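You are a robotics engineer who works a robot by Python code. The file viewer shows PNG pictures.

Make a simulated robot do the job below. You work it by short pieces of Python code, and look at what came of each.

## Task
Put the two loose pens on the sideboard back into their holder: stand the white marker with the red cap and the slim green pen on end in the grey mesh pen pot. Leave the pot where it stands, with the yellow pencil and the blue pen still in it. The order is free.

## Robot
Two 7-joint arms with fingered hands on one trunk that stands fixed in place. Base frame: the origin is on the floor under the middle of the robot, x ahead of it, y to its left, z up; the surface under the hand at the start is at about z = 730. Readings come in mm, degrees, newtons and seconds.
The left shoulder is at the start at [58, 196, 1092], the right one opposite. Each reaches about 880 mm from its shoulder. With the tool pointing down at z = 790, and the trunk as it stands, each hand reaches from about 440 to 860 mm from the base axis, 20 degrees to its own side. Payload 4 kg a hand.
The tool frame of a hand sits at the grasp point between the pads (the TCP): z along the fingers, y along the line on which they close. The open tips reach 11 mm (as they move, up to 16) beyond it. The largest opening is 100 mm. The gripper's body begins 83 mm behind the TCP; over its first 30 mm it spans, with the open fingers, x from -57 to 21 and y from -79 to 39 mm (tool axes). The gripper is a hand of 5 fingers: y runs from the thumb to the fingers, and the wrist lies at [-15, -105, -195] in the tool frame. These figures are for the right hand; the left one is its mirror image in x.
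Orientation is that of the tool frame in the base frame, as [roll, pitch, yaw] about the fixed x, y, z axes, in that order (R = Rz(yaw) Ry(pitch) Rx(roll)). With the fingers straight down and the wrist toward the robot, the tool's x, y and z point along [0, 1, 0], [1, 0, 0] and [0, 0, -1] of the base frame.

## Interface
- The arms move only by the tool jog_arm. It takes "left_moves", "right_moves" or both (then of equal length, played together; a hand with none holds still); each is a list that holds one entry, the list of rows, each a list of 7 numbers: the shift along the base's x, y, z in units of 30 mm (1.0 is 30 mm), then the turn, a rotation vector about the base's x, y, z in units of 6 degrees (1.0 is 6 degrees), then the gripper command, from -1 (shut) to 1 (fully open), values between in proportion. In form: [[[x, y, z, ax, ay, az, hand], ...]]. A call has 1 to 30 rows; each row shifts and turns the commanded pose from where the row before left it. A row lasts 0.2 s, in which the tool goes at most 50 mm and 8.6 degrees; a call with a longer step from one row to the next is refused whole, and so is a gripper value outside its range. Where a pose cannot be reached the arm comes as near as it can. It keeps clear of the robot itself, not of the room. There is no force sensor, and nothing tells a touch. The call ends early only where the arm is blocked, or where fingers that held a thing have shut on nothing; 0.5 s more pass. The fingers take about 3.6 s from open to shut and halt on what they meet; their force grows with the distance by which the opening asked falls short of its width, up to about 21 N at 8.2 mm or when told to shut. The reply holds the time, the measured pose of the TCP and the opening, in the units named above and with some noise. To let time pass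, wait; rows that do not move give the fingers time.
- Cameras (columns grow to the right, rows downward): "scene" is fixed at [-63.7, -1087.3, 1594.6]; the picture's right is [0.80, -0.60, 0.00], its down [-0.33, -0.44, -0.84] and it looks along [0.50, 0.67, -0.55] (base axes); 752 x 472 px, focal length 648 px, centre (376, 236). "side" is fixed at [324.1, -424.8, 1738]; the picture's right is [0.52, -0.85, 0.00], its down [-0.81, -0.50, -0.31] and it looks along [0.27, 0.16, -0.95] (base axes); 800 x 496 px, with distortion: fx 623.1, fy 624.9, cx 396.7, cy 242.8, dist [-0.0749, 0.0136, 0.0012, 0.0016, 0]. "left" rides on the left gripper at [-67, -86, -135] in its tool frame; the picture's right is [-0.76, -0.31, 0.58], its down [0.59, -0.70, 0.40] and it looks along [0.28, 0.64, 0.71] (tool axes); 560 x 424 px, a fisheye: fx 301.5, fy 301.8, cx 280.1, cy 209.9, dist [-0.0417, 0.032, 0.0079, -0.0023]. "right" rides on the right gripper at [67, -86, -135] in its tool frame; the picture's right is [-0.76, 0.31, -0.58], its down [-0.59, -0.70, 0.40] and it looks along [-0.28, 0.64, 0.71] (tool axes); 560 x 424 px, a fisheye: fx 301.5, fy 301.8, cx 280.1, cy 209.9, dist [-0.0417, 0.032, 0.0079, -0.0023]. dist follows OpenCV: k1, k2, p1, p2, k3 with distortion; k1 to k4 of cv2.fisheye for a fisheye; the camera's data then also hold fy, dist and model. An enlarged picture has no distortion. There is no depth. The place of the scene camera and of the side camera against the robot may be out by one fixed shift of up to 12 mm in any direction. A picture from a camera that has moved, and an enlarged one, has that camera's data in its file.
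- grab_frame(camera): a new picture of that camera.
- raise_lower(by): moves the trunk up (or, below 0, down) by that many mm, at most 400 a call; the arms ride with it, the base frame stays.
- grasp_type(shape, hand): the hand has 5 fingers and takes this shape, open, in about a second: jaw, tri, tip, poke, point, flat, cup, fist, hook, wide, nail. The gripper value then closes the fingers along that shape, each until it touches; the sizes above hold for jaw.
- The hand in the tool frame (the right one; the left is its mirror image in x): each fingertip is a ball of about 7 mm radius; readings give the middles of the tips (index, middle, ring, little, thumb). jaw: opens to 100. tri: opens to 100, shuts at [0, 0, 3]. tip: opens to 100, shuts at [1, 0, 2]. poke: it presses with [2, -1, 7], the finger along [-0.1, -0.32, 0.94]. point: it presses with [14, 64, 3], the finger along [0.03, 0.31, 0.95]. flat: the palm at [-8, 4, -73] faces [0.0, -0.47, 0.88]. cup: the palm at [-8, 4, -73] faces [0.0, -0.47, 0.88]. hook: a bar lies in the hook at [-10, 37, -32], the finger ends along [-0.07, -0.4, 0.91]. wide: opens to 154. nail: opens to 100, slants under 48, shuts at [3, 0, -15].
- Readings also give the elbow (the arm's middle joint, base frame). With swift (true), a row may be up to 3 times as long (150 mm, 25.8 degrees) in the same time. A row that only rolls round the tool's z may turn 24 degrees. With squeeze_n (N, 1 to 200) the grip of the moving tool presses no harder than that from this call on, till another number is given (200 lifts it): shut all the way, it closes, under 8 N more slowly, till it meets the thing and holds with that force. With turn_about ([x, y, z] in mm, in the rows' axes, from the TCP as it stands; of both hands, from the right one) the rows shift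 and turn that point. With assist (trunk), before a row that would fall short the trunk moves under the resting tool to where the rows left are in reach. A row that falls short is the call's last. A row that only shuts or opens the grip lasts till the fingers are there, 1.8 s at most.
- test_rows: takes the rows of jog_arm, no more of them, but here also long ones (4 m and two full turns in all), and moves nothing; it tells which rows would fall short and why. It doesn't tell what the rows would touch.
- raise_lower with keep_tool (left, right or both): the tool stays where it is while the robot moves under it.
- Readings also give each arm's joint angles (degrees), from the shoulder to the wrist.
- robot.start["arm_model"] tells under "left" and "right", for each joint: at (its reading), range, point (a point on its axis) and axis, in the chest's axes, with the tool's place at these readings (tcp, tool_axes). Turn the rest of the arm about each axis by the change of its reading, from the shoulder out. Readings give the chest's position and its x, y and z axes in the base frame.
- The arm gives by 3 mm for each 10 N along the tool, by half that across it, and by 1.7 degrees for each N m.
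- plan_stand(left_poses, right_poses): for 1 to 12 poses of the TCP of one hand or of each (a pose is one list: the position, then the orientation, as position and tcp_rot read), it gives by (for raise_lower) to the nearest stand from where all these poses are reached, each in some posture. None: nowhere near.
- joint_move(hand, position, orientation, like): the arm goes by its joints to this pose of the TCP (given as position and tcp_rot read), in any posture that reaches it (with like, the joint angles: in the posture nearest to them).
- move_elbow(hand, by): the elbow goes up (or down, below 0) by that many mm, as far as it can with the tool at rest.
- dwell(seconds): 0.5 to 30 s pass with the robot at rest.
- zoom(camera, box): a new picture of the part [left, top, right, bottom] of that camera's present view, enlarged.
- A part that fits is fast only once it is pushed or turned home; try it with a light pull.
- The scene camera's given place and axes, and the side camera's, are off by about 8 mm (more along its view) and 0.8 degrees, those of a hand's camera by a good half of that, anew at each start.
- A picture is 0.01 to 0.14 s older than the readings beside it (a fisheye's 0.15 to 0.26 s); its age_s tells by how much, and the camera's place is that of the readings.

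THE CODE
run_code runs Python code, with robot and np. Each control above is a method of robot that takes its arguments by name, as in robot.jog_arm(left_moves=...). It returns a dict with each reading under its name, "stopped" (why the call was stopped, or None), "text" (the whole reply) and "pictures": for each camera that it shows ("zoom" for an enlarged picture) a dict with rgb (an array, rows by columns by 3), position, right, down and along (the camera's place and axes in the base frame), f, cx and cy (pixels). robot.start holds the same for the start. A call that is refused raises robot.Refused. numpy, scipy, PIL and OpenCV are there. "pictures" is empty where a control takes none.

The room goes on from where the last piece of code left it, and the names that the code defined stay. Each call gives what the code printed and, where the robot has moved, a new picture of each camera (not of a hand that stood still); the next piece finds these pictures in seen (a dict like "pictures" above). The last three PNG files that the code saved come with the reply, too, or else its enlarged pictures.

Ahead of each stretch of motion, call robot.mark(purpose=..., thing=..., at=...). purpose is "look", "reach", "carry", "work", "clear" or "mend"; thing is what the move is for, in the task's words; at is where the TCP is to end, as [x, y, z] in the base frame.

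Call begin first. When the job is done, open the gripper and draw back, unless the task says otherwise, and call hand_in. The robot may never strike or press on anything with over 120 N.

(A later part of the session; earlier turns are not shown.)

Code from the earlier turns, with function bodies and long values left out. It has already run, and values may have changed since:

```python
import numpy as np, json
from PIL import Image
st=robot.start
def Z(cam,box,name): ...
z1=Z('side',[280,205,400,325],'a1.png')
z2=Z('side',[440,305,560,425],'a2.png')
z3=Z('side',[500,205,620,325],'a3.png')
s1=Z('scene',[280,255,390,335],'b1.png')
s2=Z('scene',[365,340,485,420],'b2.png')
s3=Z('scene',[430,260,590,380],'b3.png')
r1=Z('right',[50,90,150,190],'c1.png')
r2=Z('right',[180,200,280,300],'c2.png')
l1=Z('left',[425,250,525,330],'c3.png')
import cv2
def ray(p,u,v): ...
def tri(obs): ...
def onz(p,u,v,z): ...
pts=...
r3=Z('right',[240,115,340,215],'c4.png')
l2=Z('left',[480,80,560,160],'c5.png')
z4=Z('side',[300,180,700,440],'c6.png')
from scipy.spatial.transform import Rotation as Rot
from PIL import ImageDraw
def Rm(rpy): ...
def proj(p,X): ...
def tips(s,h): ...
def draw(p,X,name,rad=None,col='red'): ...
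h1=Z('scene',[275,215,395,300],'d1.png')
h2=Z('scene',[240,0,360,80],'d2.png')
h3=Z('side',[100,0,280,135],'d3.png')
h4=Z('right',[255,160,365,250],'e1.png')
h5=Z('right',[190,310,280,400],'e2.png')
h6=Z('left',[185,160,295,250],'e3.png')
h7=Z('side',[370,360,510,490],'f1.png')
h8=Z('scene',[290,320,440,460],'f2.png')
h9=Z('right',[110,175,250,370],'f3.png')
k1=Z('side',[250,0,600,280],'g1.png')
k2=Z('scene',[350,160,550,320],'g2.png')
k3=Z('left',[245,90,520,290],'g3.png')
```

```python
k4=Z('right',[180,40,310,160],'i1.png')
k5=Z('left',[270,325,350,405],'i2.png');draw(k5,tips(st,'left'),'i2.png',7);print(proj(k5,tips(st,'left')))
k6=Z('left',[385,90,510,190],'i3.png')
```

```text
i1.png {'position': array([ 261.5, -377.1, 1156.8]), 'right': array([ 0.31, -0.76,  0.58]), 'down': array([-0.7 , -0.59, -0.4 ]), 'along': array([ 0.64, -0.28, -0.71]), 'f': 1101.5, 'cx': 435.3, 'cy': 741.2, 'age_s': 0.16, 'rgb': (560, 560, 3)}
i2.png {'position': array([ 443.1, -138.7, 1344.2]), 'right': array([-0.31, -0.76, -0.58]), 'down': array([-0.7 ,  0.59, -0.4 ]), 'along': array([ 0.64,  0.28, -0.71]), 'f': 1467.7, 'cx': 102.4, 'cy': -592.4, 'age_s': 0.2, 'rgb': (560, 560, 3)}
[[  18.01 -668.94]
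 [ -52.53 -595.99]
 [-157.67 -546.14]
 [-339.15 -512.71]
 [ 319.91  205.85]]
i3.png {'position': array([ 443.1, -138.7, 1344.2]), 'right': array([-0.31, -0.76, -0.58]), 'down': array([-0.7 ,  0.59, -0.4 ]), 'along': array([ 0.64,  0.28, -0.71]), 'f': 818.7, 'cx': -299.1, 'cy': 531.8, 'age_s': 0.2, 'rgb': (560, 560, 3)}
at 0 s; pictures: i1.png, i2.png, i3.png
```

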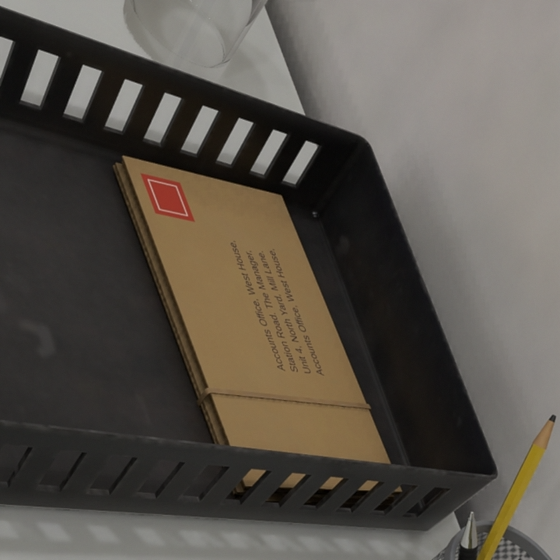

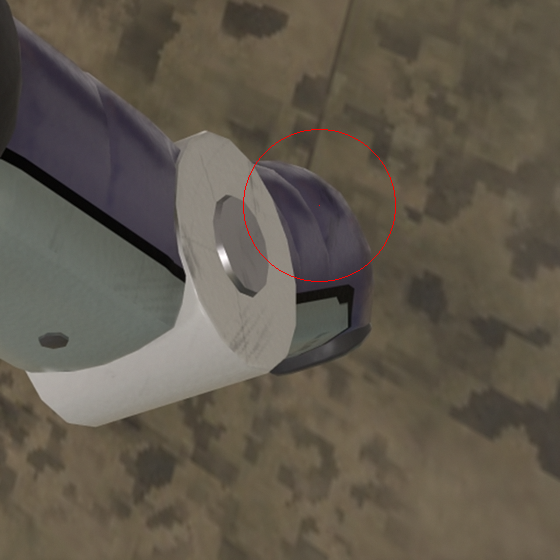

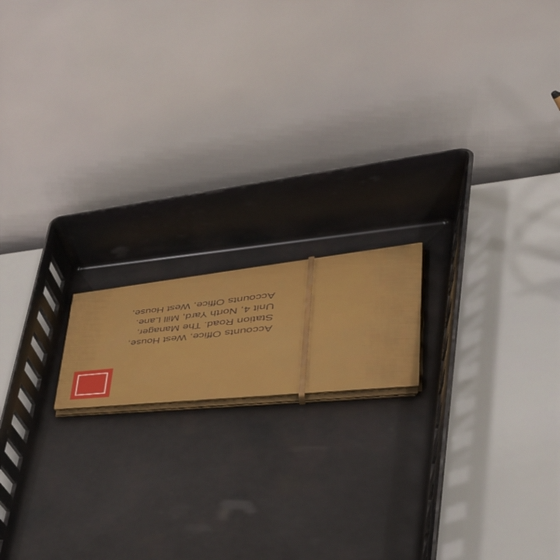

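```python
from scipy.optimize import least_squares
for p in (z1,z2,z3,z4,h3,h7,k1): p['cam']='side'
for p in (s1,s2,s3,h1,h2,h8,k2): p['cam']='scene'
for p in (r1,r2,r3,h4,h5,h9,k4): p['cam']='right'
for p in (l1,l2,h6,k3,k5,k6): p['cam']='left'
pts['pencil_tip']+=[(r3,396,57),(l2,192,206)]
pts['blue_tip']+=[(r3,277,198)]
pts['eraser']+=[(r3,182,492),(l2,385,396)]
pts.update({
'paper_a':[(h7,214,200),(h8,242,223),(h9,188.5,290)],
'paper_b':[(h8,169,375),(h9,193,504)],
'paper_d':[(h7,604,429),(h8,460,447)],
'pad_a':[(z4,166.5,274),(h8,314,40),(h9,174,55)],
'pad_b':[(h7,241,102),(h8,293.5,171),(h9,219,217)],
'pad_d':[(z4,327,222),(h8,571,55),(h9,391,34)],
'stampc':[(k1,468,241),(k2,431.5,275),(k6,91.5,384),(k4,167.5,197.5)],
'env_a':[(k1,441,225),(k2,404.5,255),(k6,55,409),(k4,122,155.5)],
'env_b':[(k1,544,197),(k2,548,264),(k6,73,294),(k4,282,195)],
'tab_a':[(k1,121,6),(k2,134,35),(k3,23,394)],
})
level=['paper_a','paper_b','paper_c','paper_d','tab_a']
lev2=['pad_a','pad_b','pad_c','pad_d']
TR=tips(st,'right');TL=tips(st,'left')
known=[(h1,TR[0],490,226),(h1,TR[1],533,267),(h1,TR[2],571,284),(h1,TR[3],595,252),(h1,TR[4],150,400),
(h2,TL[0],515,309),(h2,TL[1],492,306),(h2,TL[2],467,280),(h2,TL[4],193,383),
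(h3,TL[0],561,125),(h3,TL[4],305,423),(h7,TR[0],388,101),(h7,TR[3],539,193),
(h4,TR[0],168,229),(h4,TR[1],243,307),(h4,TR[2],342,358),(h5,TR[4],270,250),
(h6,TL[0],366,253),(h6,TL[1],295,331),(h6,TL[2],194,383),(k5,TL[4],288,258)]
cams=['side','scene','right','left']
def corr(p,c):
    q=dict(p);A=np.array([p['right'],p['down'],p['along']]).T
    U,_,Vt=np.linalg.svd(A);A=U@Vt
    q['position']=np.array(p['position'])+A@c[:3]
    B=A@Rot.from_rotvec(np.radians(c[3:])).as_matrix()
    q['right'],q['down'],q['along']=B.T
    return q
def err(q,X,u,v):
    o,d=ray(q,u,v);e=(X-o)-d*((X-o)@d);return e
def solve():
    names=list(pts)
    x0=np.r_[np.zeros(24),np.zeros(3),735,745,np.concatenate([tri(pts[n])[0] for n in names])]
    def res(x):
        C={c:x[6*i:6*i+6] for i,c in enumerate(cams)};sh=x[24:27];r=[]
        for c in cams:
            if c in('side','scene'):
                p=st['pictures'][c];A=np.array([p['right'],p['down'],p['along']]).T
                r+=list((C[c][:3]-A.T@sh)/np.array([5,5,9]))+list(C[c][3:]/0.55)
            else: r+=list(C[c][:3]/np.array([3,3,5]))+list(C[c][3:]/0.33)
        r+=list(sh/6)
        for i,n in enumerate(names):
            X=x[29+3*i:32+3*i];s=1.5 if n in('m_back','m_text','g_band','eraser','g_end') else 0.6
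            for p,u,v in pts[n]: r+=list(err(corr(p,C[p['cam']]),X,u,v)/s)
            if n in level:r.append((X[2]-x[27])/0.4)
            if n in lev2:r.append((X[2]-x[28])/0.4)
        for p,X,u,v in known: r+=list(err(corr(p,C[p['cam']]),X,u,v)/1.0)
        return np.array(r)
    S=least_squares(res,x0,loss='soft_l1')
    x=S.x;sd=np.sqrt(np.diag(np.linalg.inv(S.jac.T@S.jac)))
    C={c:x[6*i:6*i+6] for i,c in enumerate(cams)}
    P={n:x[29+3*i:32+3*i] for i,n in enumerate(names)}
    print('cost',S.cost,'table',x[27],sd[27],'pad',x[28],'sh',x[24:27])
    for c in cams:print(c,C[c])
    for i,n in enumerate(names):print(n,P[n],sd[29+3*i:32+3*i],[round(float(np.linalg.norm(err(corr(p,C[p['cam']]),P[n],u,v))),1) for p,u,v in pts[n]])
    print([round(float(np.linalg.norm(err(corr(p,C[p['cam']]),X,u,v))),1) for p,X,u,v in known])
    return C,P
C,P=solve()
```

```text
cost 19.879963844963292 table 731.5414579080995 1.4179763675498738 pad 737.5933285638243 sh [ 2.27 -5.92  0.81]
side [ 5.87 -0.66 -5.81 -0.15  0.15  0.41]
scene [ 8.96  3.76 -8.97 -0.34  0.46 -0.55]
right [ 5.97 -0.23 -4.23  0.    0.21  0.01]
left [ 4.66 -4.11  1.44 -0.16 -0.05  0.57]
m_back [ 465.3  -232.85  738.9 ] [1.59 1.38 2.41] [0.5, 0.3, 0.2, 0.4]
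m_text [ 502.37 -206.96  747.46] [1.64 1.39 2.35] [0.1, 0.2, 0.3, 0.1]
g_tip [ 559.7  -449.25  735.73] [1.26 1.06 1.45] [0.3, 0.1, 0.1, 0.2, 0.1]
g_band [ 500.85 -507.19  738.29] [1.68 1.38 2.6 ] [0.3, 0.9, 0.9]
g_end [ 460.1  -549.09  734.3 ] [1.56 1.38 2.5 ] [0.3, 0.1, 0.2]
pad_c [ 515.19 -484.5   737.54] [1.22 1.05 1.37] [0.1, 0.2, 0.1]
pencil_tip [ 731.94 -483.4   881.47] [1.24 1.01 1.37] [0.2, 0.3, 0.1, 0.5]
blue_tip [ 670.83 -477.21  851.99] [1.21 0.99 1.36] [0.2, 0.2, 0.2]
eraser [ 648.92 -530.53  738.54] [1.76 1.45 2.23] [0.5, 0.1, 0.3, 0.3]
paper_c [ 452.6  -515.93  731.57] [1.18 1.05 1.42] [0.1, 0.1, 0.1]
handle [ 479.17 -173.51  672.45] [1.58 1.26 1.77] [0.1, 0.3, 0.2, 0.3]
paper_a [ 363.96 -397.66  731.53] [1.14 0.95 1.44] [0.1, 0.3, 0.2]
paper_b [ 280.08 -460.53  731.5 ] [1.12 0.98 1.43] [0.2, 0.2]
paper_d [ 368.87 -579.09  731.6 ] [1.14 1.1  1.45] [0.2, 0.2]
pad_a [ 472.72 -308.39  737.68] [1.26 1.07 1.39] [0.6, 0.9, 0.1]
pad_b [ 403.81 -387.1   737.57] [1.12 0.96 1.37] [0.3, 0.2, 0.4]
pad_d [ 584.62 -405.37  737.58] [1.38 1.07 1.37] [0.1, 0.3, 0.4]
stampc [ 844.08 -260.81  746.72] [1.92 1.37 1.68] [0.4, 0.2, 0.2, 0.1]
env_a [ 845.55 -228.55  746.76] [1.96 1.41 1.68] [0.5, 0.2, 0.3, 0.2]
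env_b [ 929.54 -302.57  745.48] [2.13 1.49 1.86] [0.4, 0.5, 0.4, 0.3]
tab_a [907.88 215.73 731.51] [2.92 2.51 1.49] [0.4, 0.6, 0.2]
[1.2, 1.0, 0.0, 0.8, 1.1, 0.4, 0.6, 0.5, 0.9, 0.2, 1.3, 1.4, 0.7, 0.2, 0.6, 0.7, 1.0, 0.4, 0.7, 0.6, 0.8]
at 0 s; pictures: none, as the robot has not moved
```

```python
def K(p,cam=None): return corr(p,C[cam or p['cam']])
def T(*obs): return tri([(K(p),u,v) for p,u,v in obs])
def circ(c,r,n=72):
    a=np.linspace(0,2*np.pi,n);return np.array(c)+r*np.c_[np.cos(a),np.sin(a),0*a]
rim=[(z3,[(427,173),(535,280),(430,380),(320,270),(500,205),(510,340),(350,345)]),(s3,[(278,212),(448,232),(360,276),(350,165),(410,180),(300,254)]),(l2,[(246,290),(493,245),(400,207),(330,337),(430,318)])]
def rr(x):
    return [np.hypot(*(onz(K(p),u,v,x[2])[:2]-x[:2]))-x[3] for p,L in rim for u,v in L]
S=least_squares(rr,[680,-520,830,40]);print('rim',S.x,S.fun);RIM=S.x
print('bottom',[onz(K(z3),u,v,733) for u,v in[(267,335),(375,436),(295,402)]])
print('marker cap end',onz(K(z1),365,91,740),onz(K(l1),77,207,740),'band',onz(K(z1),373,205,740),onz(K(l1),179,243,740),'back',onz(K(z1),388,414,740))
print('dia barrel',np.linalg.norm(onz(K(z1),359,300,740)-onz(K(z1),402,297,740)),'cap',np.linalg.norm(onz(K(z1),347,150,740)-onz(K(z1),391,147,740)))
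print('green dia',np.linalg.norm(onz(K(z2),355,255,736)-onz(K(z2),379,248,736)))
print('front edge',[onz(K(z1),u,v,731) for u,v in[(286,0),(340,245),(393,495)]])
print('back edge',[onz(K(z3),u,v,731) for u,v in[(480,45),(648,497)]])
print('ink',T((z2,430,412),(s2,369,394),(r2,367,458)), T((z2,788,321),(z4,573,386))[0], onz(K(z2),788,321,742),onz(K(z2),612,364,742))
print('stamp knob',T((z2,741,224),(s3,335,472)))
print('tray corner',T((z1,548,233),(s1,545,165),(r1,490,280)), T((z3,473,37),(s3,473,154),(r3,313,145)))
g=P['g_tip']-P['g_end'];print(np.linalg.norm(g),np.degrees(np.arctan2(g[1],g[0])))
# top view
q=K(st['pictures']['side'],'side')
xs=np.arange(1000,200,-1.);ys=np.arange(50,-850,-1.)
XX,YY=np.meshgrid(xs,ys,indexing='ij')
uv=proj(q,np.c_[XX.ravel(),YY.ravel(),np.full(XX.size,735.)]).astype(np.float32)
top=cv2.remap(q['rgb'],uv[:,0].reshape(XX.shape),uv[:,1].reshape(XX.shape),cv2.INTER_CUBIC)
im=Image.fromarray(top);d=ImageDraw.Draw(im)
for x in range(300,1000,100): d.line([0,1000-x,900,1000-x],fill=(0,160,255));d.text((2,1000-x),str(x),fill='yellow')
for y in range(0,-850,-100): d.line([50-y,0,50-y,800],fill=(0,160,255));d.text((52-y,2),str(y),fill='yellow')
im.save('top.png')
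```

```text
rim [ 678.47 -523.6   824.74   39.6 ] [ 0.12  0.4   0.17 -0.37  0.6  -1.84  0.68 -0.93 -0.44  0.15  0.05  0.34
  1.06 -0.1   0.64 -0.04 -0.27 -0.21]
bottom [array([ 657.91, -488.86,  733.  ]), array([ 643.16, -544.73,  733.  ]), array([ 639.09, -511.11,  733.  ])]
marker cap end [ 574.04 -151.64  740.  ] [ 574.22 -151.41  740.  ] band [ 534.52 -181.01  740.  ] [ 535.   -180.64  740.  ] back [ 465.   -232.84  740.  ]
dia barrel 17.228451026585727 cap 17.96047255798771
green dia 9.822252082742391
front edge [array([593.24, -98.75, 731.  ]), array([ 515.17, -176.48,  731.  ]), array([ 439.84, -250.35,  731.  ])]
back edge [array([ 816.04, -508.21,  731.  ]), array([ 677.44, -648.72,  731.  ])]
ink (array([ 466.4 , -546.55,  742.04]), [2.1, 1.9, 3.2]) [ 326.14 -430.43 1743.72] [ 568.22 -649.87  742.  ] [ 519.13 -599.3   742.  ]
stamp knob (array([ 578.63, -608.79,  792.54]), [0.3, 0.3])
tray corner (array([ 549.25, -256.72,  791.47]), [0.7, 0.7, 1.0]) (array([ 787.3 , -499.26,  795.07]), [0.6, 0.8, 0.5])
141.0351399239052 45.07016986266083
at 0 s; pictures: top.png
```

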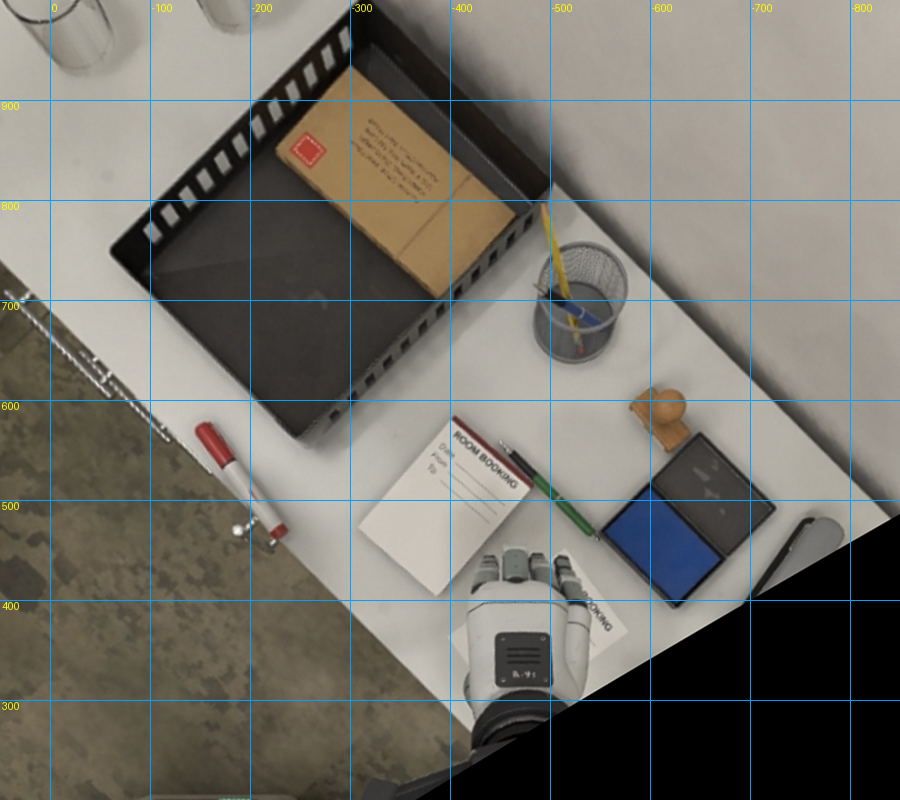

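```python
print('blue band',T((z3,395,329),(s3,339,296)),'blue end',T((z3,440,402),(s3,376,408)),T((z3,430,387),(s3,371,391)))
print('ink corners',T((h7,736,441),(st['pictures']['scene']|{'cam':'scene'},418.5,459)),T((z2,610,367),(s2,619,423)),T((z2,431,412),(s2,371,394),(r2,368,458)))
AM=st['arm_model']['right']
def fk(q,s=st):
    R=np.eye(3);t=np.zeros(3);J=[]
    for i in range(7):
        a=np.array(AM['axis'][i]);a=a/np.linalg.norm(a);p=np.array(AM['point'][i])
        J.append(R@p+t)
        Ri=Rot.from_rotvec(a*np.radians(q[i]-AM['at'][i])).as_matrix()
        t=t+R@(p-Ri@p);R=R@Ri
    Cx=np.array(s['chest axes']).T;c=np.array(s['chest position'])
    return Cx@(R@np.array(AM['tcp'])+t)+c,Cx@R@np.array(AM['tool_axes']).T,np.array(J)@Cx.T+c
print(fk(st['right_joint angles']))
rng=np.array(AM['range'])
def ik(p,R,q0,wq=0.05):
    q0=np.clip(np.array(q0,float),rng[:,0]+.1,rng[:,1]-.1)
    def f(q):
        a,B,_=fk(q);return np.r_[a-p,200*Rot.from_matrix(B@R.T).as_rotvec(),wq*(q-q0)]
    S=least_squares(f,q0,bounds=(rng[:,0],rng[:,1]));return S.x,np.linalg.norm(S.fun[:6])
def rv(v): return Rot.from_rotvec(np.radians(v)).as_matrix()
def row(p0,R0,p1,R1,g): return list((np.array(p1)-p0)/30)+list(np.degrees(Rot.from_matrix(R1@R0.T).as_rotvec())/6)+[g]
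def Rside(az,up):
    z=np.array([np.cos(np.radians(az)),np.sin(np.radians(az)),0]);x=np.array([0,0,1. if up else -1.]);return np.c_[x,np.cross(z,x),z]
def lean(deg,az): return rv(deg*np.array([-np.sin(np.radians(az)),np.cos(np.radians(az)),0]))
p0=np.array(st['right_position']);R0=Rm(st['right_tcp_rot'])
Rg=Rm([180,0,45])
W=[(p0,R0),(np.array([487,-522,780.]),Rg),(np.array([487,-522,725.]),Rg),(np.array([487,-522,820.]),Rg),(np.array([660,-540,960.]),lean(12,130)@Rside(-20,False)),(np.array([670,-540,850.]),lean(12,130)@Rside(-20,False))]
q=st['right_joint angles']
for (a,A),(b,B) in zip(W,W[1:]):
    for t in np.linspace(0,1,9)[1:]:
        q,e=ik(a+(b-a)*t,Rot.from_rotvec(t*Rot.from_matrix(B@A.T).as_rotvec()).as_matrix()@A,q)
    print(q,round(e,2),fk(q)[2][3],fk(q)[2][5])
rows=[[float(x) for x in row(a,A,b,B,0)] for (a,A),(b,B) in zip(W,W[1:])]
print(robot.test_rows(right_moves=[rows])['text'])
```

```text
blue band (array([ 667.57, -526.48,  785.46]), [0.5, 0.5]) blue end (array([ 665.92, -559.55,  740.36]), [0.6, 0.6]) (array([ 668.11, -553.09,  744.86]), [0.3, 0.3])
ink corners (array([ 390.84, -623.93,  746.21]), [0.3, 0.3]) (array([ 516.83, -598.37,  746.25]), [0.1, 0.1]) (array([ 466.67, -546.89,  742.06]), [2.0, 2.0, 3.3])
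(array([ 348.8 , -444.03, 1022.13]), array([[-0.,  1.,  0.],
       [ 1.,  0., -0.],
       [-0.,  0., -1.]]), array([[  58.74, -125.21, 1091.26],
       [  58.72, -196.21, 1091.24],
       [  44.91, -291.31, 1054.12],
       [  33.71, -523.62,  986.83],
       [ 107.47, -522.34, 1062.68],
       [ 243.56, -458.78, 1217.06],
       [ 276.69, -458.85, 1173.14]]))
[  7.24  65.89   0.28 105.81  34.72 -77.6   61.07] 0.03 [  88.8  -509.56  951.12] [ 401.93 -458.33  974.96]
[  6.4   61.62  -3.47 101.66  29.35 -72.1   61.61] 0.0 [  86.25 -497.33  926.03] [ 401.98 -458.3   919.96]
[  9.    68.67   2.56 107.82  38.62 -81.59  60.35] 0.0 [  92.59 -516.42  968.59] [ 401.98 -458.3  1014.96]
[ 22.55  54.28   4.78  77.37 -49.02  31.09   3.02] 0.07 [ 139.86 -476.37  907.79] [ 440.42 -571.6   950.63]
[ 25.77  41.85   7.45  61.82 -47.89  41.18 -15.18] 0.01 [ 167.15 -428.21  860.71] [ 450.45 -571.68  840.59]
every row is in reach
right fingertips at the last pose, as now bent (base frame): [[690.0, -489.0, 838.0], [692.0, -486.0, 856.0], [686.0, -482.0, 871.0], [663.0, -476.0, 883.0], [652.0, -594.0, 856.0]]
at 0 s; pictures: scene, side
```

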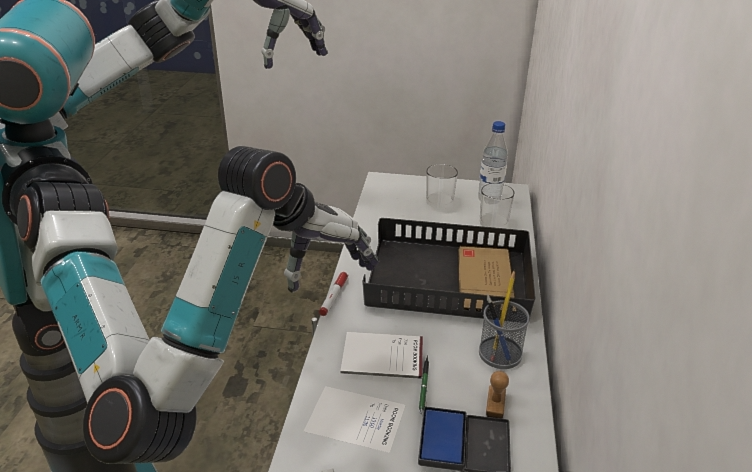

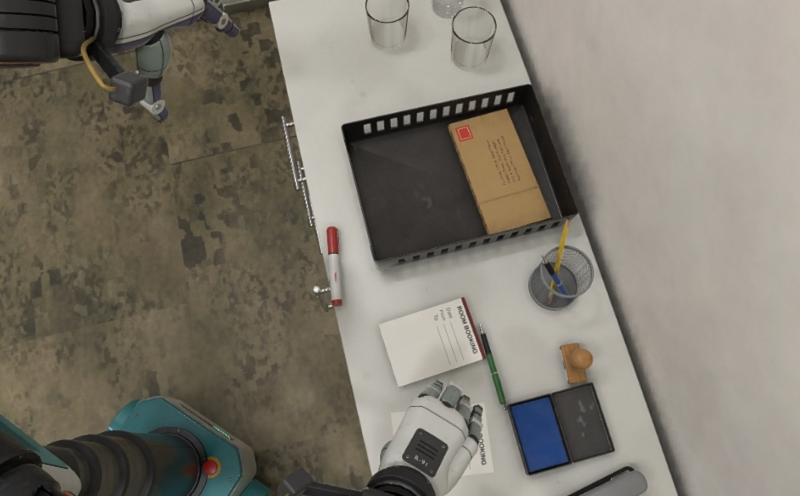

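```python
from scipy.interpolate import PchipInterpolator
from scipy.spatial.transform import RotationSpline
last=st
def pose(s=None):
    s=s or last;return np.array(s['right_position'],float),Rm(s['right_tcp_rot'])
def show(r):
    for k in('stopped','clock','right_position','right_tcp_rot','right_opening','right_fingertips','right_joint angles','right_elbow','chest position'): print(k,r.get(k))
def mkrows(W,n,g,ease=True,start=None):
    W=[start or pose()]+W
    d=[max(np.linalg.norm(np.array(b)-a)/45,np.degrees(Rot.from_matrix(B@A.T).magnitude())/8,1e-3) for (a,A),(b,B) in zip(W,W[1:])]
    s=np.r_[0,np.cumsum(d)]/sum(d)
    f=PchipInterpolator(s,np.array([w[0] for w in W],float));R0=W[0][1]
    fr=PchipInterpolator(s,np.array([Rot.from_matrix(w[1]@R0.T).as_rotvec() for w in W]))
    v=np.minimum(1,np.minimum(np.arange(1,n+1),np.arange(n,0,-1))/3.) if ease else np.ones(n)
    t=np.r_[0,np.cumsum(v)]/v.sum()
    Q=[(f(x),Rot.from_rotvec(fr(x)).as_matrix()@R0) for x in t]
    G=g if hasattr(g,'__len__') else [g]*n
    rows=[[float(x) for x in row(a,A,b,B,gg)] for (a,A),(b,B),gg in zip(Q,Q[1:],G)]
    r=np.array(rows);print('max step',np.linalg.norm(r[:,:3],axis=1).max()*30,np.linalg.norm(r[:,3:6],axis=1).max()*6)
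    return rows,Q
def jog(rows,**kw):
    global last
    last=robot.jog_arm(right_moves=[rows],**kw);show(last);return last
def uw(u,w,z): return np.array([(u+w)/2**.5,(u-w)/2**.5,z])
def touw(X): X=np.array(X);return np.stack([(X[...,0]+X[...,1])/2**.5,(X[...,0]-X[...,1])/2**.5,X[...,2]],-1)
tg=uw(-22,713.5,775)
robot.mark(purpose='reach',thing='slim green pen',at=[float(tg[0]),float(tg[1]),735.])
last=robot.grasp_type(shape='nail',hand='right');show(last)
rows,Q=mkrows([(uw(-26,700,850),Rm([180,0,50])),(tg,Rg)],14,-0.56)
r=jog(rows);print(r['text'])
n1=Z('scene',[365,300,485,420],'n1.png');draw(K(n1,'scene'),tips(last,'right'),'n1.png',7)
n2=Z('right',[160,190,340,370],'n2.png');draw(K(n2,'right'),tips(last,'right'),'n2.png',7)
```

```text
stopped None
clock 0.9
right_position [348.8, -444.4, 1023.0]
right_tcp_rot [180.0, 0.0, 90.1]
right_opening 99.9
right_fingertips [[0.6, 54.6, 0.0], [-9.6, -10.5, -29.8], [-24.0, -16.5, -34.8], [-34.7, -13.9, -42.0], [-0.1, -58.3, 2.6]]
right_joint angles [-13.1, 67.4, 64.4, 128.0, 83.4, -101.1, 17.4]
right_elbow [32.2, -521.5, 987.5]
chest position [39.4, -0.2, 1093.5]
max step 27.859038140192727 5.904154406184565
stopped None
clock 4.8
right_position [489.1, -519.4, 775.1]
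right_tcp_rot [-179.8, -0.1, 45.1]
right_opening 21.7
right_fingertips [[2.6, 18.6, -13.9], [-9.2, -11.8, -31.9], [-22.7, -17.4, -41.0], [-33.9, -16.1, -48.3], [2.9, -18.9, -15.2]]
right_joint angles [-39.2, 101.8, 18.9, 105.5, 47.1, -53.3, 91.4]
right_elbow [138.9, -529.8, 1126.7]
chest position [39.6, -0.3, 1093.8]
clock: 4.8
left_position: [529.9, -72.3, 1209.8]
left_tcp_rot: [-180.0, 0.0, 90.0]
left_opening: 99.7
left_shape: jaw
left_fingertips: [[-5.8, 55.0, -0.1], [10.8, 56.9, 4.1], [27.5, 57.9, -0.5], [43.3, 53.4, -21.3], [0.3, -57.9, 2.9]]
left_joint angles: [116.0, 4.4, -57.9, 80.6, 64.5, -115.2, 65.1]
left_elbow: [380.1, 199.3, 1219.8]
right_position: [489.1, -519.4, 775.1]
right_tcp_rot: [-179.8, -0.1, 45.1]
right_opening: 21.7
right_shape: nail
right_fingertips: [[2.6, 18.6, -13.9], [-9.2, -11.8, -31.9], [-22.7, -17.4, -41.0], [-33.9, -16.1, -48.3], [2.9, -18.9, -15.2]]
right_joint angles: [-39.2, 101.8, 18.9, 105.5, 47.1, -53.3, 91.4]
right_elbow: [138.9, -529.8, 1126.7]
right joints allow a turn about the tool's z of: [120.0, -50.0]
trunk travel left (down, up): [-291.0, 455.0]
chest position: [39.6, -0.3, 1093.8]
chest axes: [[0.9917, -0.0001, -0.1288], [0.0001, 1.0, 0.0002], [0.1288, -0.0002, 0.9917]]
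n1.png {'position': array([  -63.7, -1087.3,  1594.6]), 'right': array([ 0.8, -0.6,  0. ]), 'down': array([-0.33, -0.44, -0.84]), 'along': array([ 0.5 ,  0.67, -0.55]), 'f': 2550.4, 'cx': 183.3, 'cy': -251.7, 'age_s': 0.047, 'rgb': (472, 752, 3)}
n2.png {'position': array([ 473.4, -410.6,  909.4]), 'right': array([-0.32, -0.75,  0.58]), 'down': array([-0.91,  0.08, -0.4 ]), 'along': array([ 0.26, -0.65, -0.71]), 'f': 794.3, 'cx': 379.3, 'cy': 55.5, 'age_s': 0.178, 'rgb': (560, 560, 3)}
at 5 s; pictures: scene, right, side, n1.png, n2.png
```

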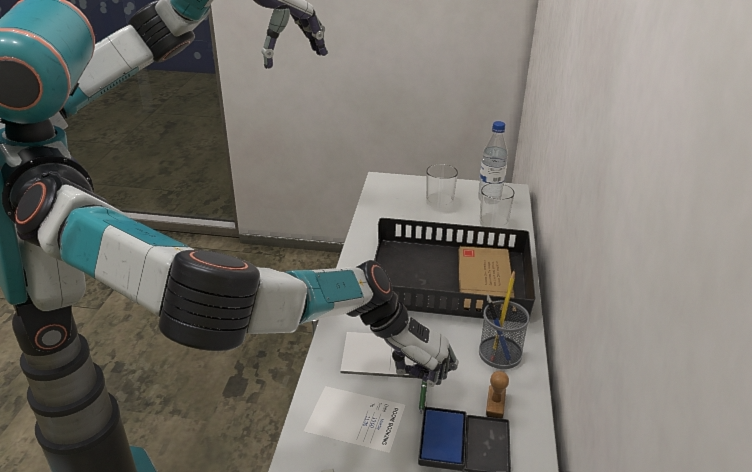

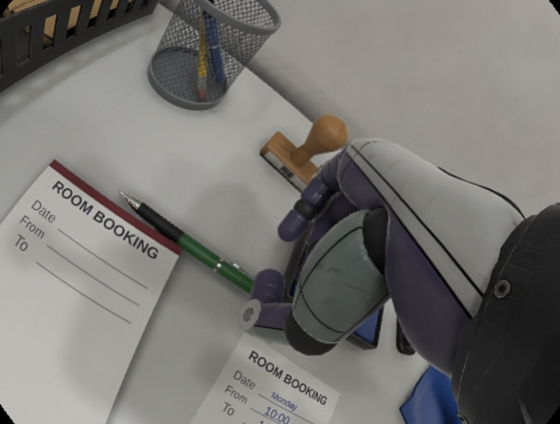

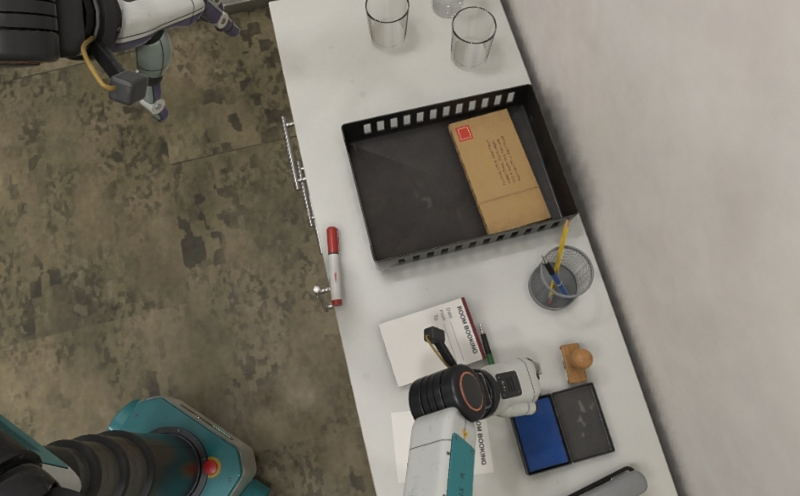

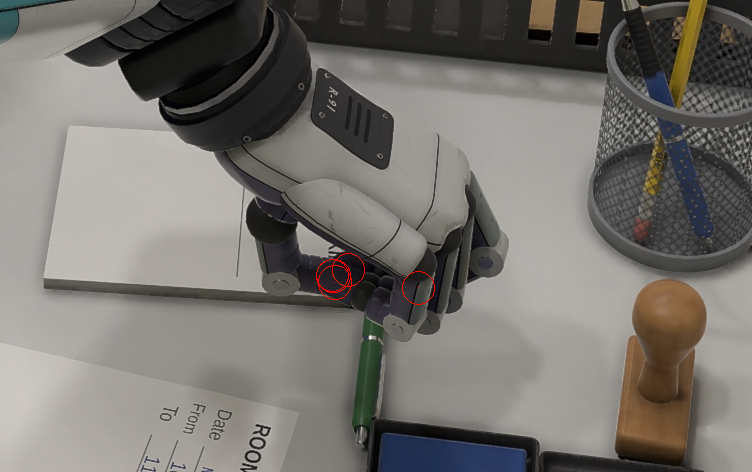

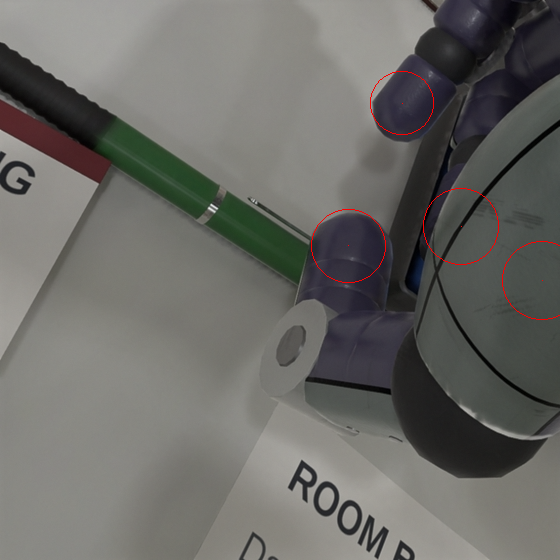

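```python
def ontool(q,u,v,ax,val,s=None):
    p,R=pose(s);o,d=ray(q,u,v);o=R.T@(o-p);d=R.T@d;return o+d*(val-o[ax])/d[ax]
qn2=K(n2,'right');qn1=K(n1,'scene')
print(proj(qn2,[P['g_band'],P['pad_c'],P['paper_c']]))
print('paper',touw(onz(qn2,278,402,731.5)),touw(P['paper_c']),'pad',touw(onz(qn2,112,162,737.6)),touw(P['pad_c']))
print('pen',touw(onz(qn2,210,204,736.4)),touw(onz(qn2,108,137,736.4)),touw(P['g_tip']),touw(P['g_end']),'clip',touw(onz(qn2,250,200,736)))
for nm,u,v,x in[('little',397,327,-49),('ring',428,325,-35),('mid',452,303,-19),('index',484,262,-4),('thumb',279,284,-7),('littleDIP',363,298,-38)]: print(nm,ontool(qn1,u,v,0,x))
n3=Z('scene',[385,335,470,400],'n3.png')
n4=Z('side',[470,340,570,440],'n4.png')
n5=Z('right',[235,190,335,340],'n5.png')
hov=last
```

```text
[[213.98 199.63]
 [110.17 160.73]
 [285.77 389.14]]
paper [-44.15 681.35 731.5 ] [-44.78 684.85 731.57] pad [ 21.2  706.84 737.6 ] [ 21.7  706.89 737.54]
pen [ -4.6  712.17 736.4 ] [ 25.09 712.12 736.4 ] [ 78.1  713.43 735.73] [-62.93 713.61 734.3 ] clip [-13.51 719.38 736.  ]
little [-49.    11.28 -42.29]
ring [-35.    23.97 -31.01]
mid [-19.    33.29 -29.13]
index [ -4.    45.28 -40.3 ]
thumb [ -7.   -41.4  -16.44]
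littleDIP [-38.    -3.87 -45.46]
n3.png {'position': array([  -63.7, -1087.3,  1594.6]), 'right': array([ 0.8, -0.6,  0. ]), 'down': array([-0.33, -0.44, -0.84]), 'along': array([ 0.5 ,  0.67, -0.55]), 'f': 4708.4, 'cx': 2.0, 'cy': -718.9, 'age_s': 0.047, 'rgb': (472, 752, 3)}
n4.png {'position': array([ 324.1, -424.8, 1738. ]), 'right': array([ 0.52, -0.85,  0.  ]), 'down': array([-0.81, -0.5 , -0.31]), 'along': array([ 0.27,  0.16, -0.95]), 'f': 3060.2, 'cx': -210.4, 'cy': -477.1, 'age_s': 0.087, 'rgb': (499, 800, 3)}
n5.png {'position': array([ 473.4, -410.6,  909.4]), 'right': array([-0.32, -0.75,  0.58]), 'down': array([-0.91,  0.08, -0.4 ]), 'along': array([ 0.26, -0.65, -0.71]), 'f': 1043.6, 'cx': 260.9, 'cy': 69.7, 'age_s': 0.178, 'rgb': (560, 560, 3)}
at 5 s; pictures: n3.png, n4.png, n5.png
```

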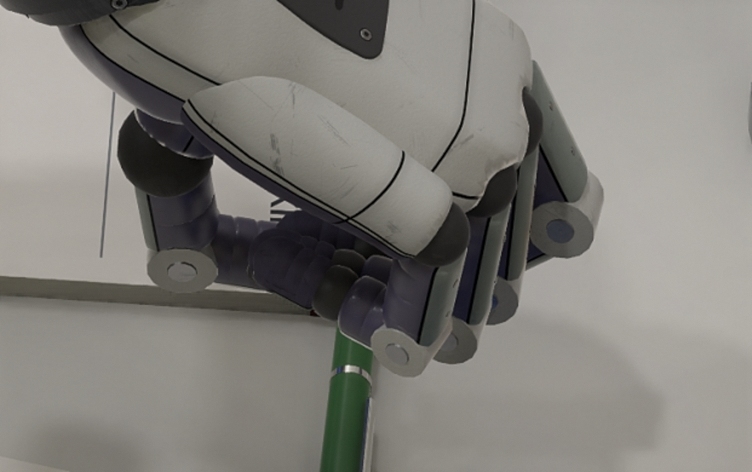

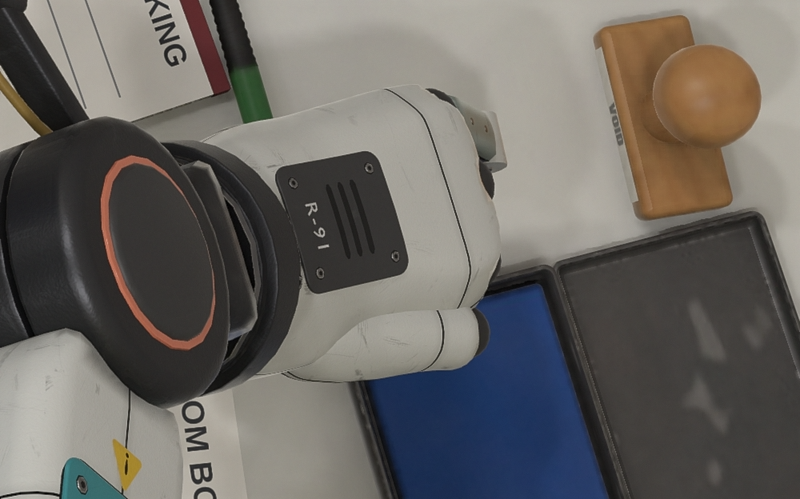

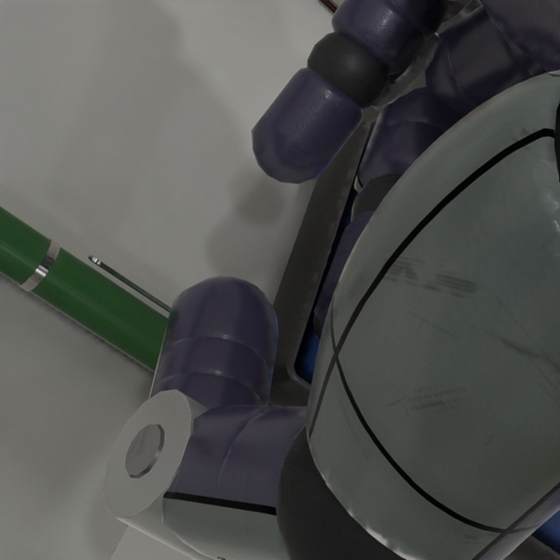

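```python
tg=uw(-10.5,712.9,723.0)
robot.mark(purpose='reach',thing='slim green pen',at=[float(x) for x in tg])
rows,Q=mkrows([(tg+[0,0,18],Rg),(tg,Rg)],7,-0.56)
r=jog(rows);print(tg,touw(tips(last,'right')))
n2=Z('right',[190,190,330,350],'n2.png');draw(K(n2,'right'),tips(last,'right'),'n2.png',7)
n1=Z('scene',[380,340,470,420],'n1.png')
```

```text
max step 10.91273822821272 0.0850940846390267
stopped None
clock 6.8
right_position [494.2, -513.6, 723.9]
right_tcp_rot [180.0, 0.0, 44.9]
right_opening 21.3
right_fingertips [[3.2, 17.9, -14.7], [-9.2, -11.8, -31.9], [-22.7, -17.4, -41.0], [-33.9, -16.1, -48.3], [2.9, -18.9, -15.2]]
right_joint angles [-53.5, 109.2, 21.6, 101.3, 41.4, -46.3, 104.6]
right_elbow [176.2, -516.1, 1126.8]
chest position [38.2, -0.2, 1094.8]
[ 496.67 -511.52  723.  ] [[-10.55 730.53 738.6 ]
 [-22.9  700.81 755.8 ]
 [-36.39 695.18 764.9 ]
 [-47.59 696.46 772.2 ]
 [-10.78 693.73 739.1 ]]
n2.png {'position': array([ 479.5, -404.9,  858.4]), 'right': array([-0.32, -0.75,  0.58]), 'down': array([-0.91,  0.08, -0.4 ]), 'along': array([ 0.25, -0.65, -0.71]), 'f': 945.3, 'cx': 353.1, 'cy': 64.4, 'age_s': 0.163, 'rgb': (560, 560, 3)}
n1.png {'position': array([  -63.7, -1087.3,  1594.6]), 'right': array([ 0.8, -0.6,  0. ]), 'down': array([-0.33, -0.44, -0.84]), 'along': array([ 0.5 ,  0.67, -0.55]), 'f': 3825.6, 'cx': 86.9, 'cy': -613.6, 'age_s': 0.065, 'rgb': (472, 752, 3)}
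at 7 s; pictures: scene, right, side, n2.png, n1.png
```

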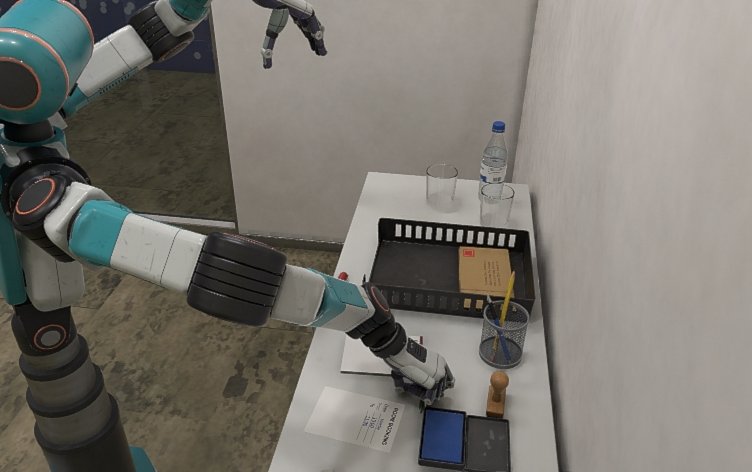

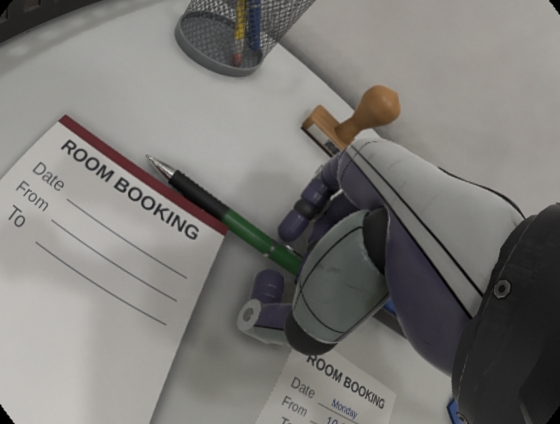

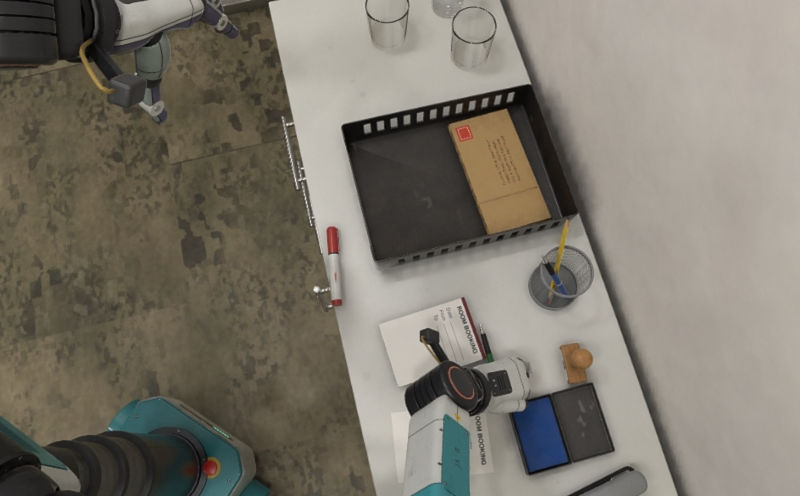

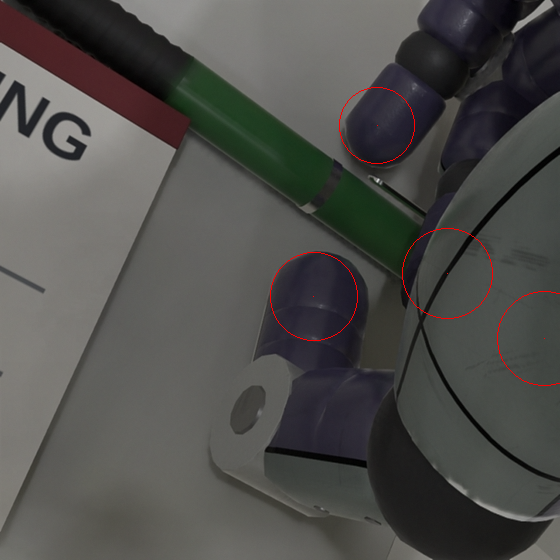

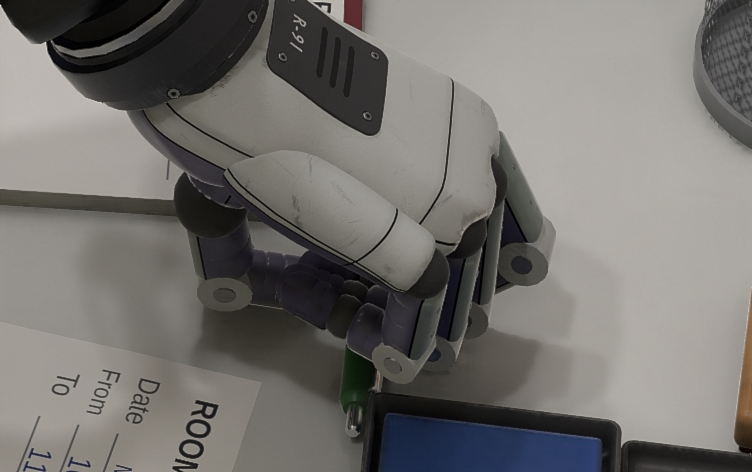

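```python
r=jog([[0,0,0,0,0,0,-1]],squeeze_n=5)
print(touw(tips(last,'right')))
n2=Z('right',[190,190,330,350],'n2.png');draw(K(n2,'right'),tips(last,'right'),'n2.png',7)
n1=Z('scene',[380,340,470,420],'n1.png')
```

```text
stopped None
clock 8.3
right_position [494.2, -511.2, 722.8]
right_tcp_rot [180.0, 0.1, 44.9]
right_opening 4.6
right_fingertips [[3.7, 8.9, -16.4], [-8.0, -14.5, -37.3], [-21.9, -18.1, -44.9], [-32.7, -17.1, -53.5], [2.7, -11.6, -15.7]]
right_joint angles [-53.6, 109.2, 21.7, 101.4, 41.2, -46.3, 104.8]
right_elbow [180.8, -517.7, 1129.7]
chest position [39.3, -0.4, 1094.3]
[[ -8.31 719.83 739.19]
 [-19.93 696.41 760.11]
 [-33.81 692.79 767.74]
 [-44.6  693.77 776.36]
 [ -9.27 699.33 738.5 ]]
n2.png {'position': array([ 481.6, -404.3,  858. ]), 'right': array([-0.32, -0.75,  0.58]), 'down': array([-0.91,  0.08, -0.4 ]), 'along': array([ 0.25, -0.65, -0.71]), 'f': 945.3, 'cx': 353.1, 'cy': 64.4, 'age_s': 0.168, 'rgb': (560, 560, 3)}
n1.png {'position': array([  -63.7, -1087.3,  1594.6]), 'right': array([ 0.8, -0.6,  0. ]), 'down': array([-0.33, -0.44, -0.84]), 'along': array([ 0.5 ,  0.67, -0.55]), 'f': 3825.6, 'cx': 86.9, 'cy': -613.6, 'age_s': 0.104, 'rgb': (472, 752, 3)}
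at 8 s; pictures: scene, right, side, n2.png, n1.png
```

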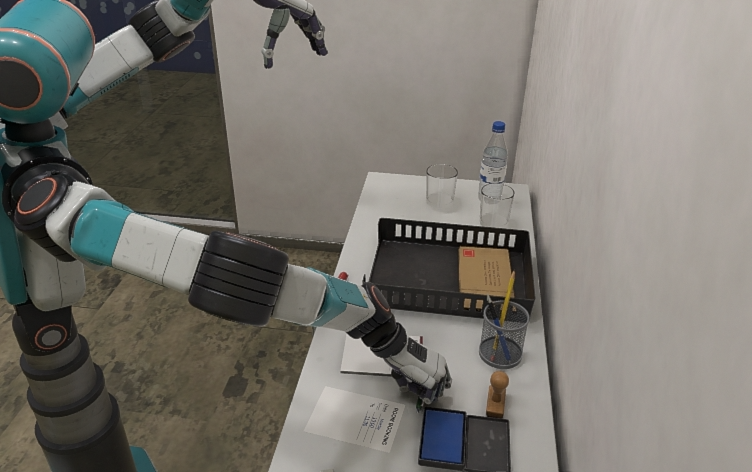

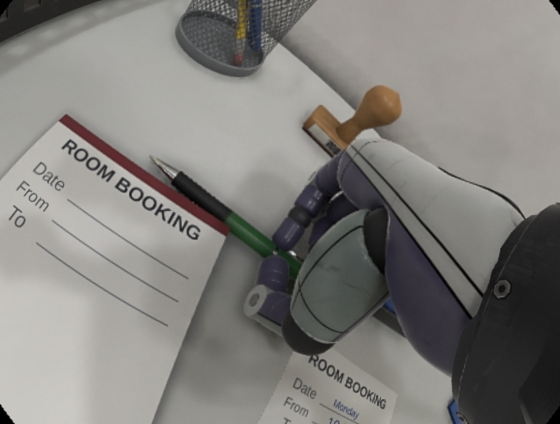

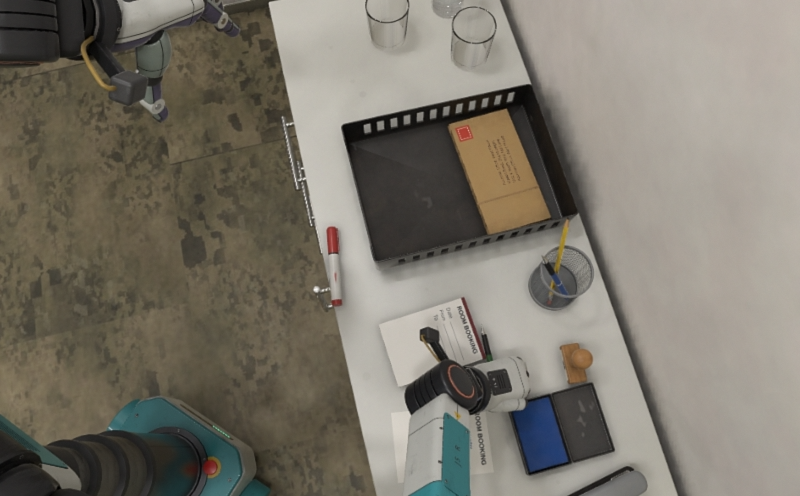

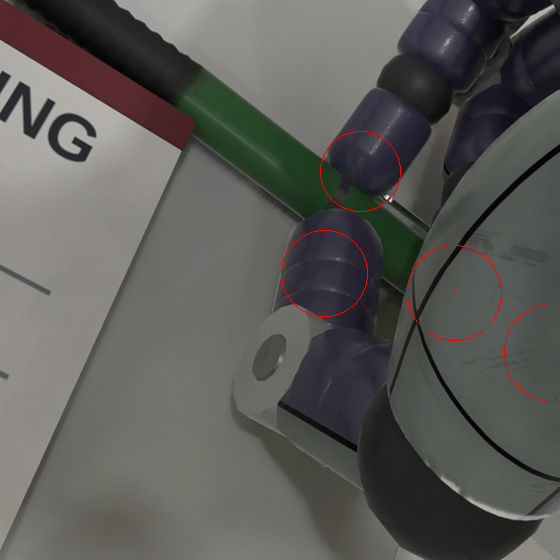

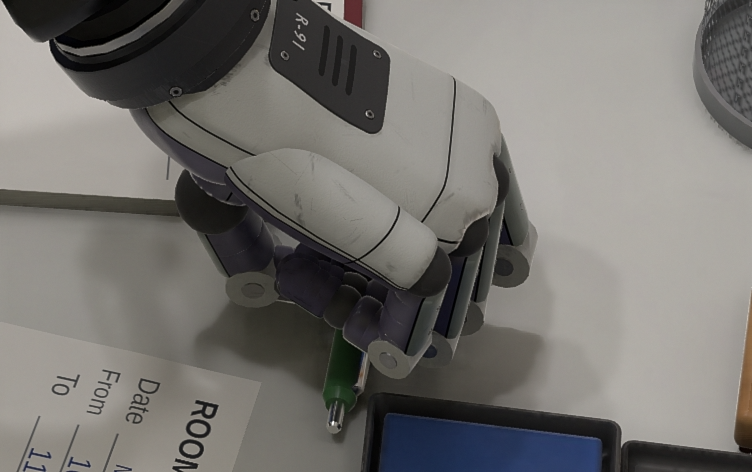

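```python
p,R=pose()
robot.mark(purpose='carry',thing='slim green pen',at=[float(p[0]),float(p[1]),float(p[2]+40)])
r=jog([[0,0,8/30,0,0,0,-1]]*5)
print(touw(tips(last,'right')))
n2=Z('right',[130,140,330,340],'n2.png');draw(K(n2,'right'),tips(last,'right')[[0,4]],'n2.png',7)
n1=Z('scene',[380,325,470,410],'n1.png')
n4=Z('side',[440,305,540,405],'n4.png')
```

```text
stopped None
clock 9.8
right_position [498.3, -509.5, 764.3]
right_tcp_rot [180.0, 0.1, 44.9]
right_opening 3.4
right_fingertips [[3.9, 9.1, -14.8], [-7.6, -14.9, -45.9], [-22.9, -19.5, -51.8], [-32.0, -17.4, -60.0], [3.3, -11.4, -14.7]]
right_joint angles [-44.0, 105.9, 19.9, 104.7, 46.1, -51.3, 96.9]
right_elbow [158.3, -525.5, 1134.5]
chest position [38.9, -0.5, 1094.4]
[[ -4.01 721.73 779.09]
 [-15.41 697.71 810.21]
 [-30.7  693.08 816.14]
 [-39.78 695.17 824.36]
 [ -4.57 701.23 778.99]]
n2.png {'position': array([ 481.9, -401. ,  900. ]), 'right': array([-0.32, -0.75,  0.58]), 'down': array([-0.91,  0.08, -0.4 ]), 'along': array([ 0.25, -0.65, -0.71]), 'f': 721.6, 'cx': 429.2, 'cy': 188.4, 'age_s': 0.174, 'rgb': (560, 560, 3)}
n1.png {'position': array([  -63.7, -1087.3,  1594.6]), 'right': array([ 0.8, -0.6,  0. ]), 'down': array([-0.33, -0.44, -0.84]), 'along': array([ 0.5 ,  0.67, -0.55]), 'f': 3600.6, 'cx': 103.9, 'cy': -494.2, 'age_s': 0.077, 'rgb': (472, 752, 3)}
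n4.png {'position': array([ 324.1, -424.8, 1738. ]), 'right': array([ 0.52, -0.85,  0.  ]), 'down': array([-0.81, -0.5 , -0.31]), 'along': array([ 0.27,  0.16, -0.95]), 'f': 3086.1, 'cx': -64.6, 'cy': -307.6, 'age_s': 0.05, 'rgb': (499, 800, 3)}
at 10 s; pictures: scene, right, side, n2.png, n1.png, n4.png
```

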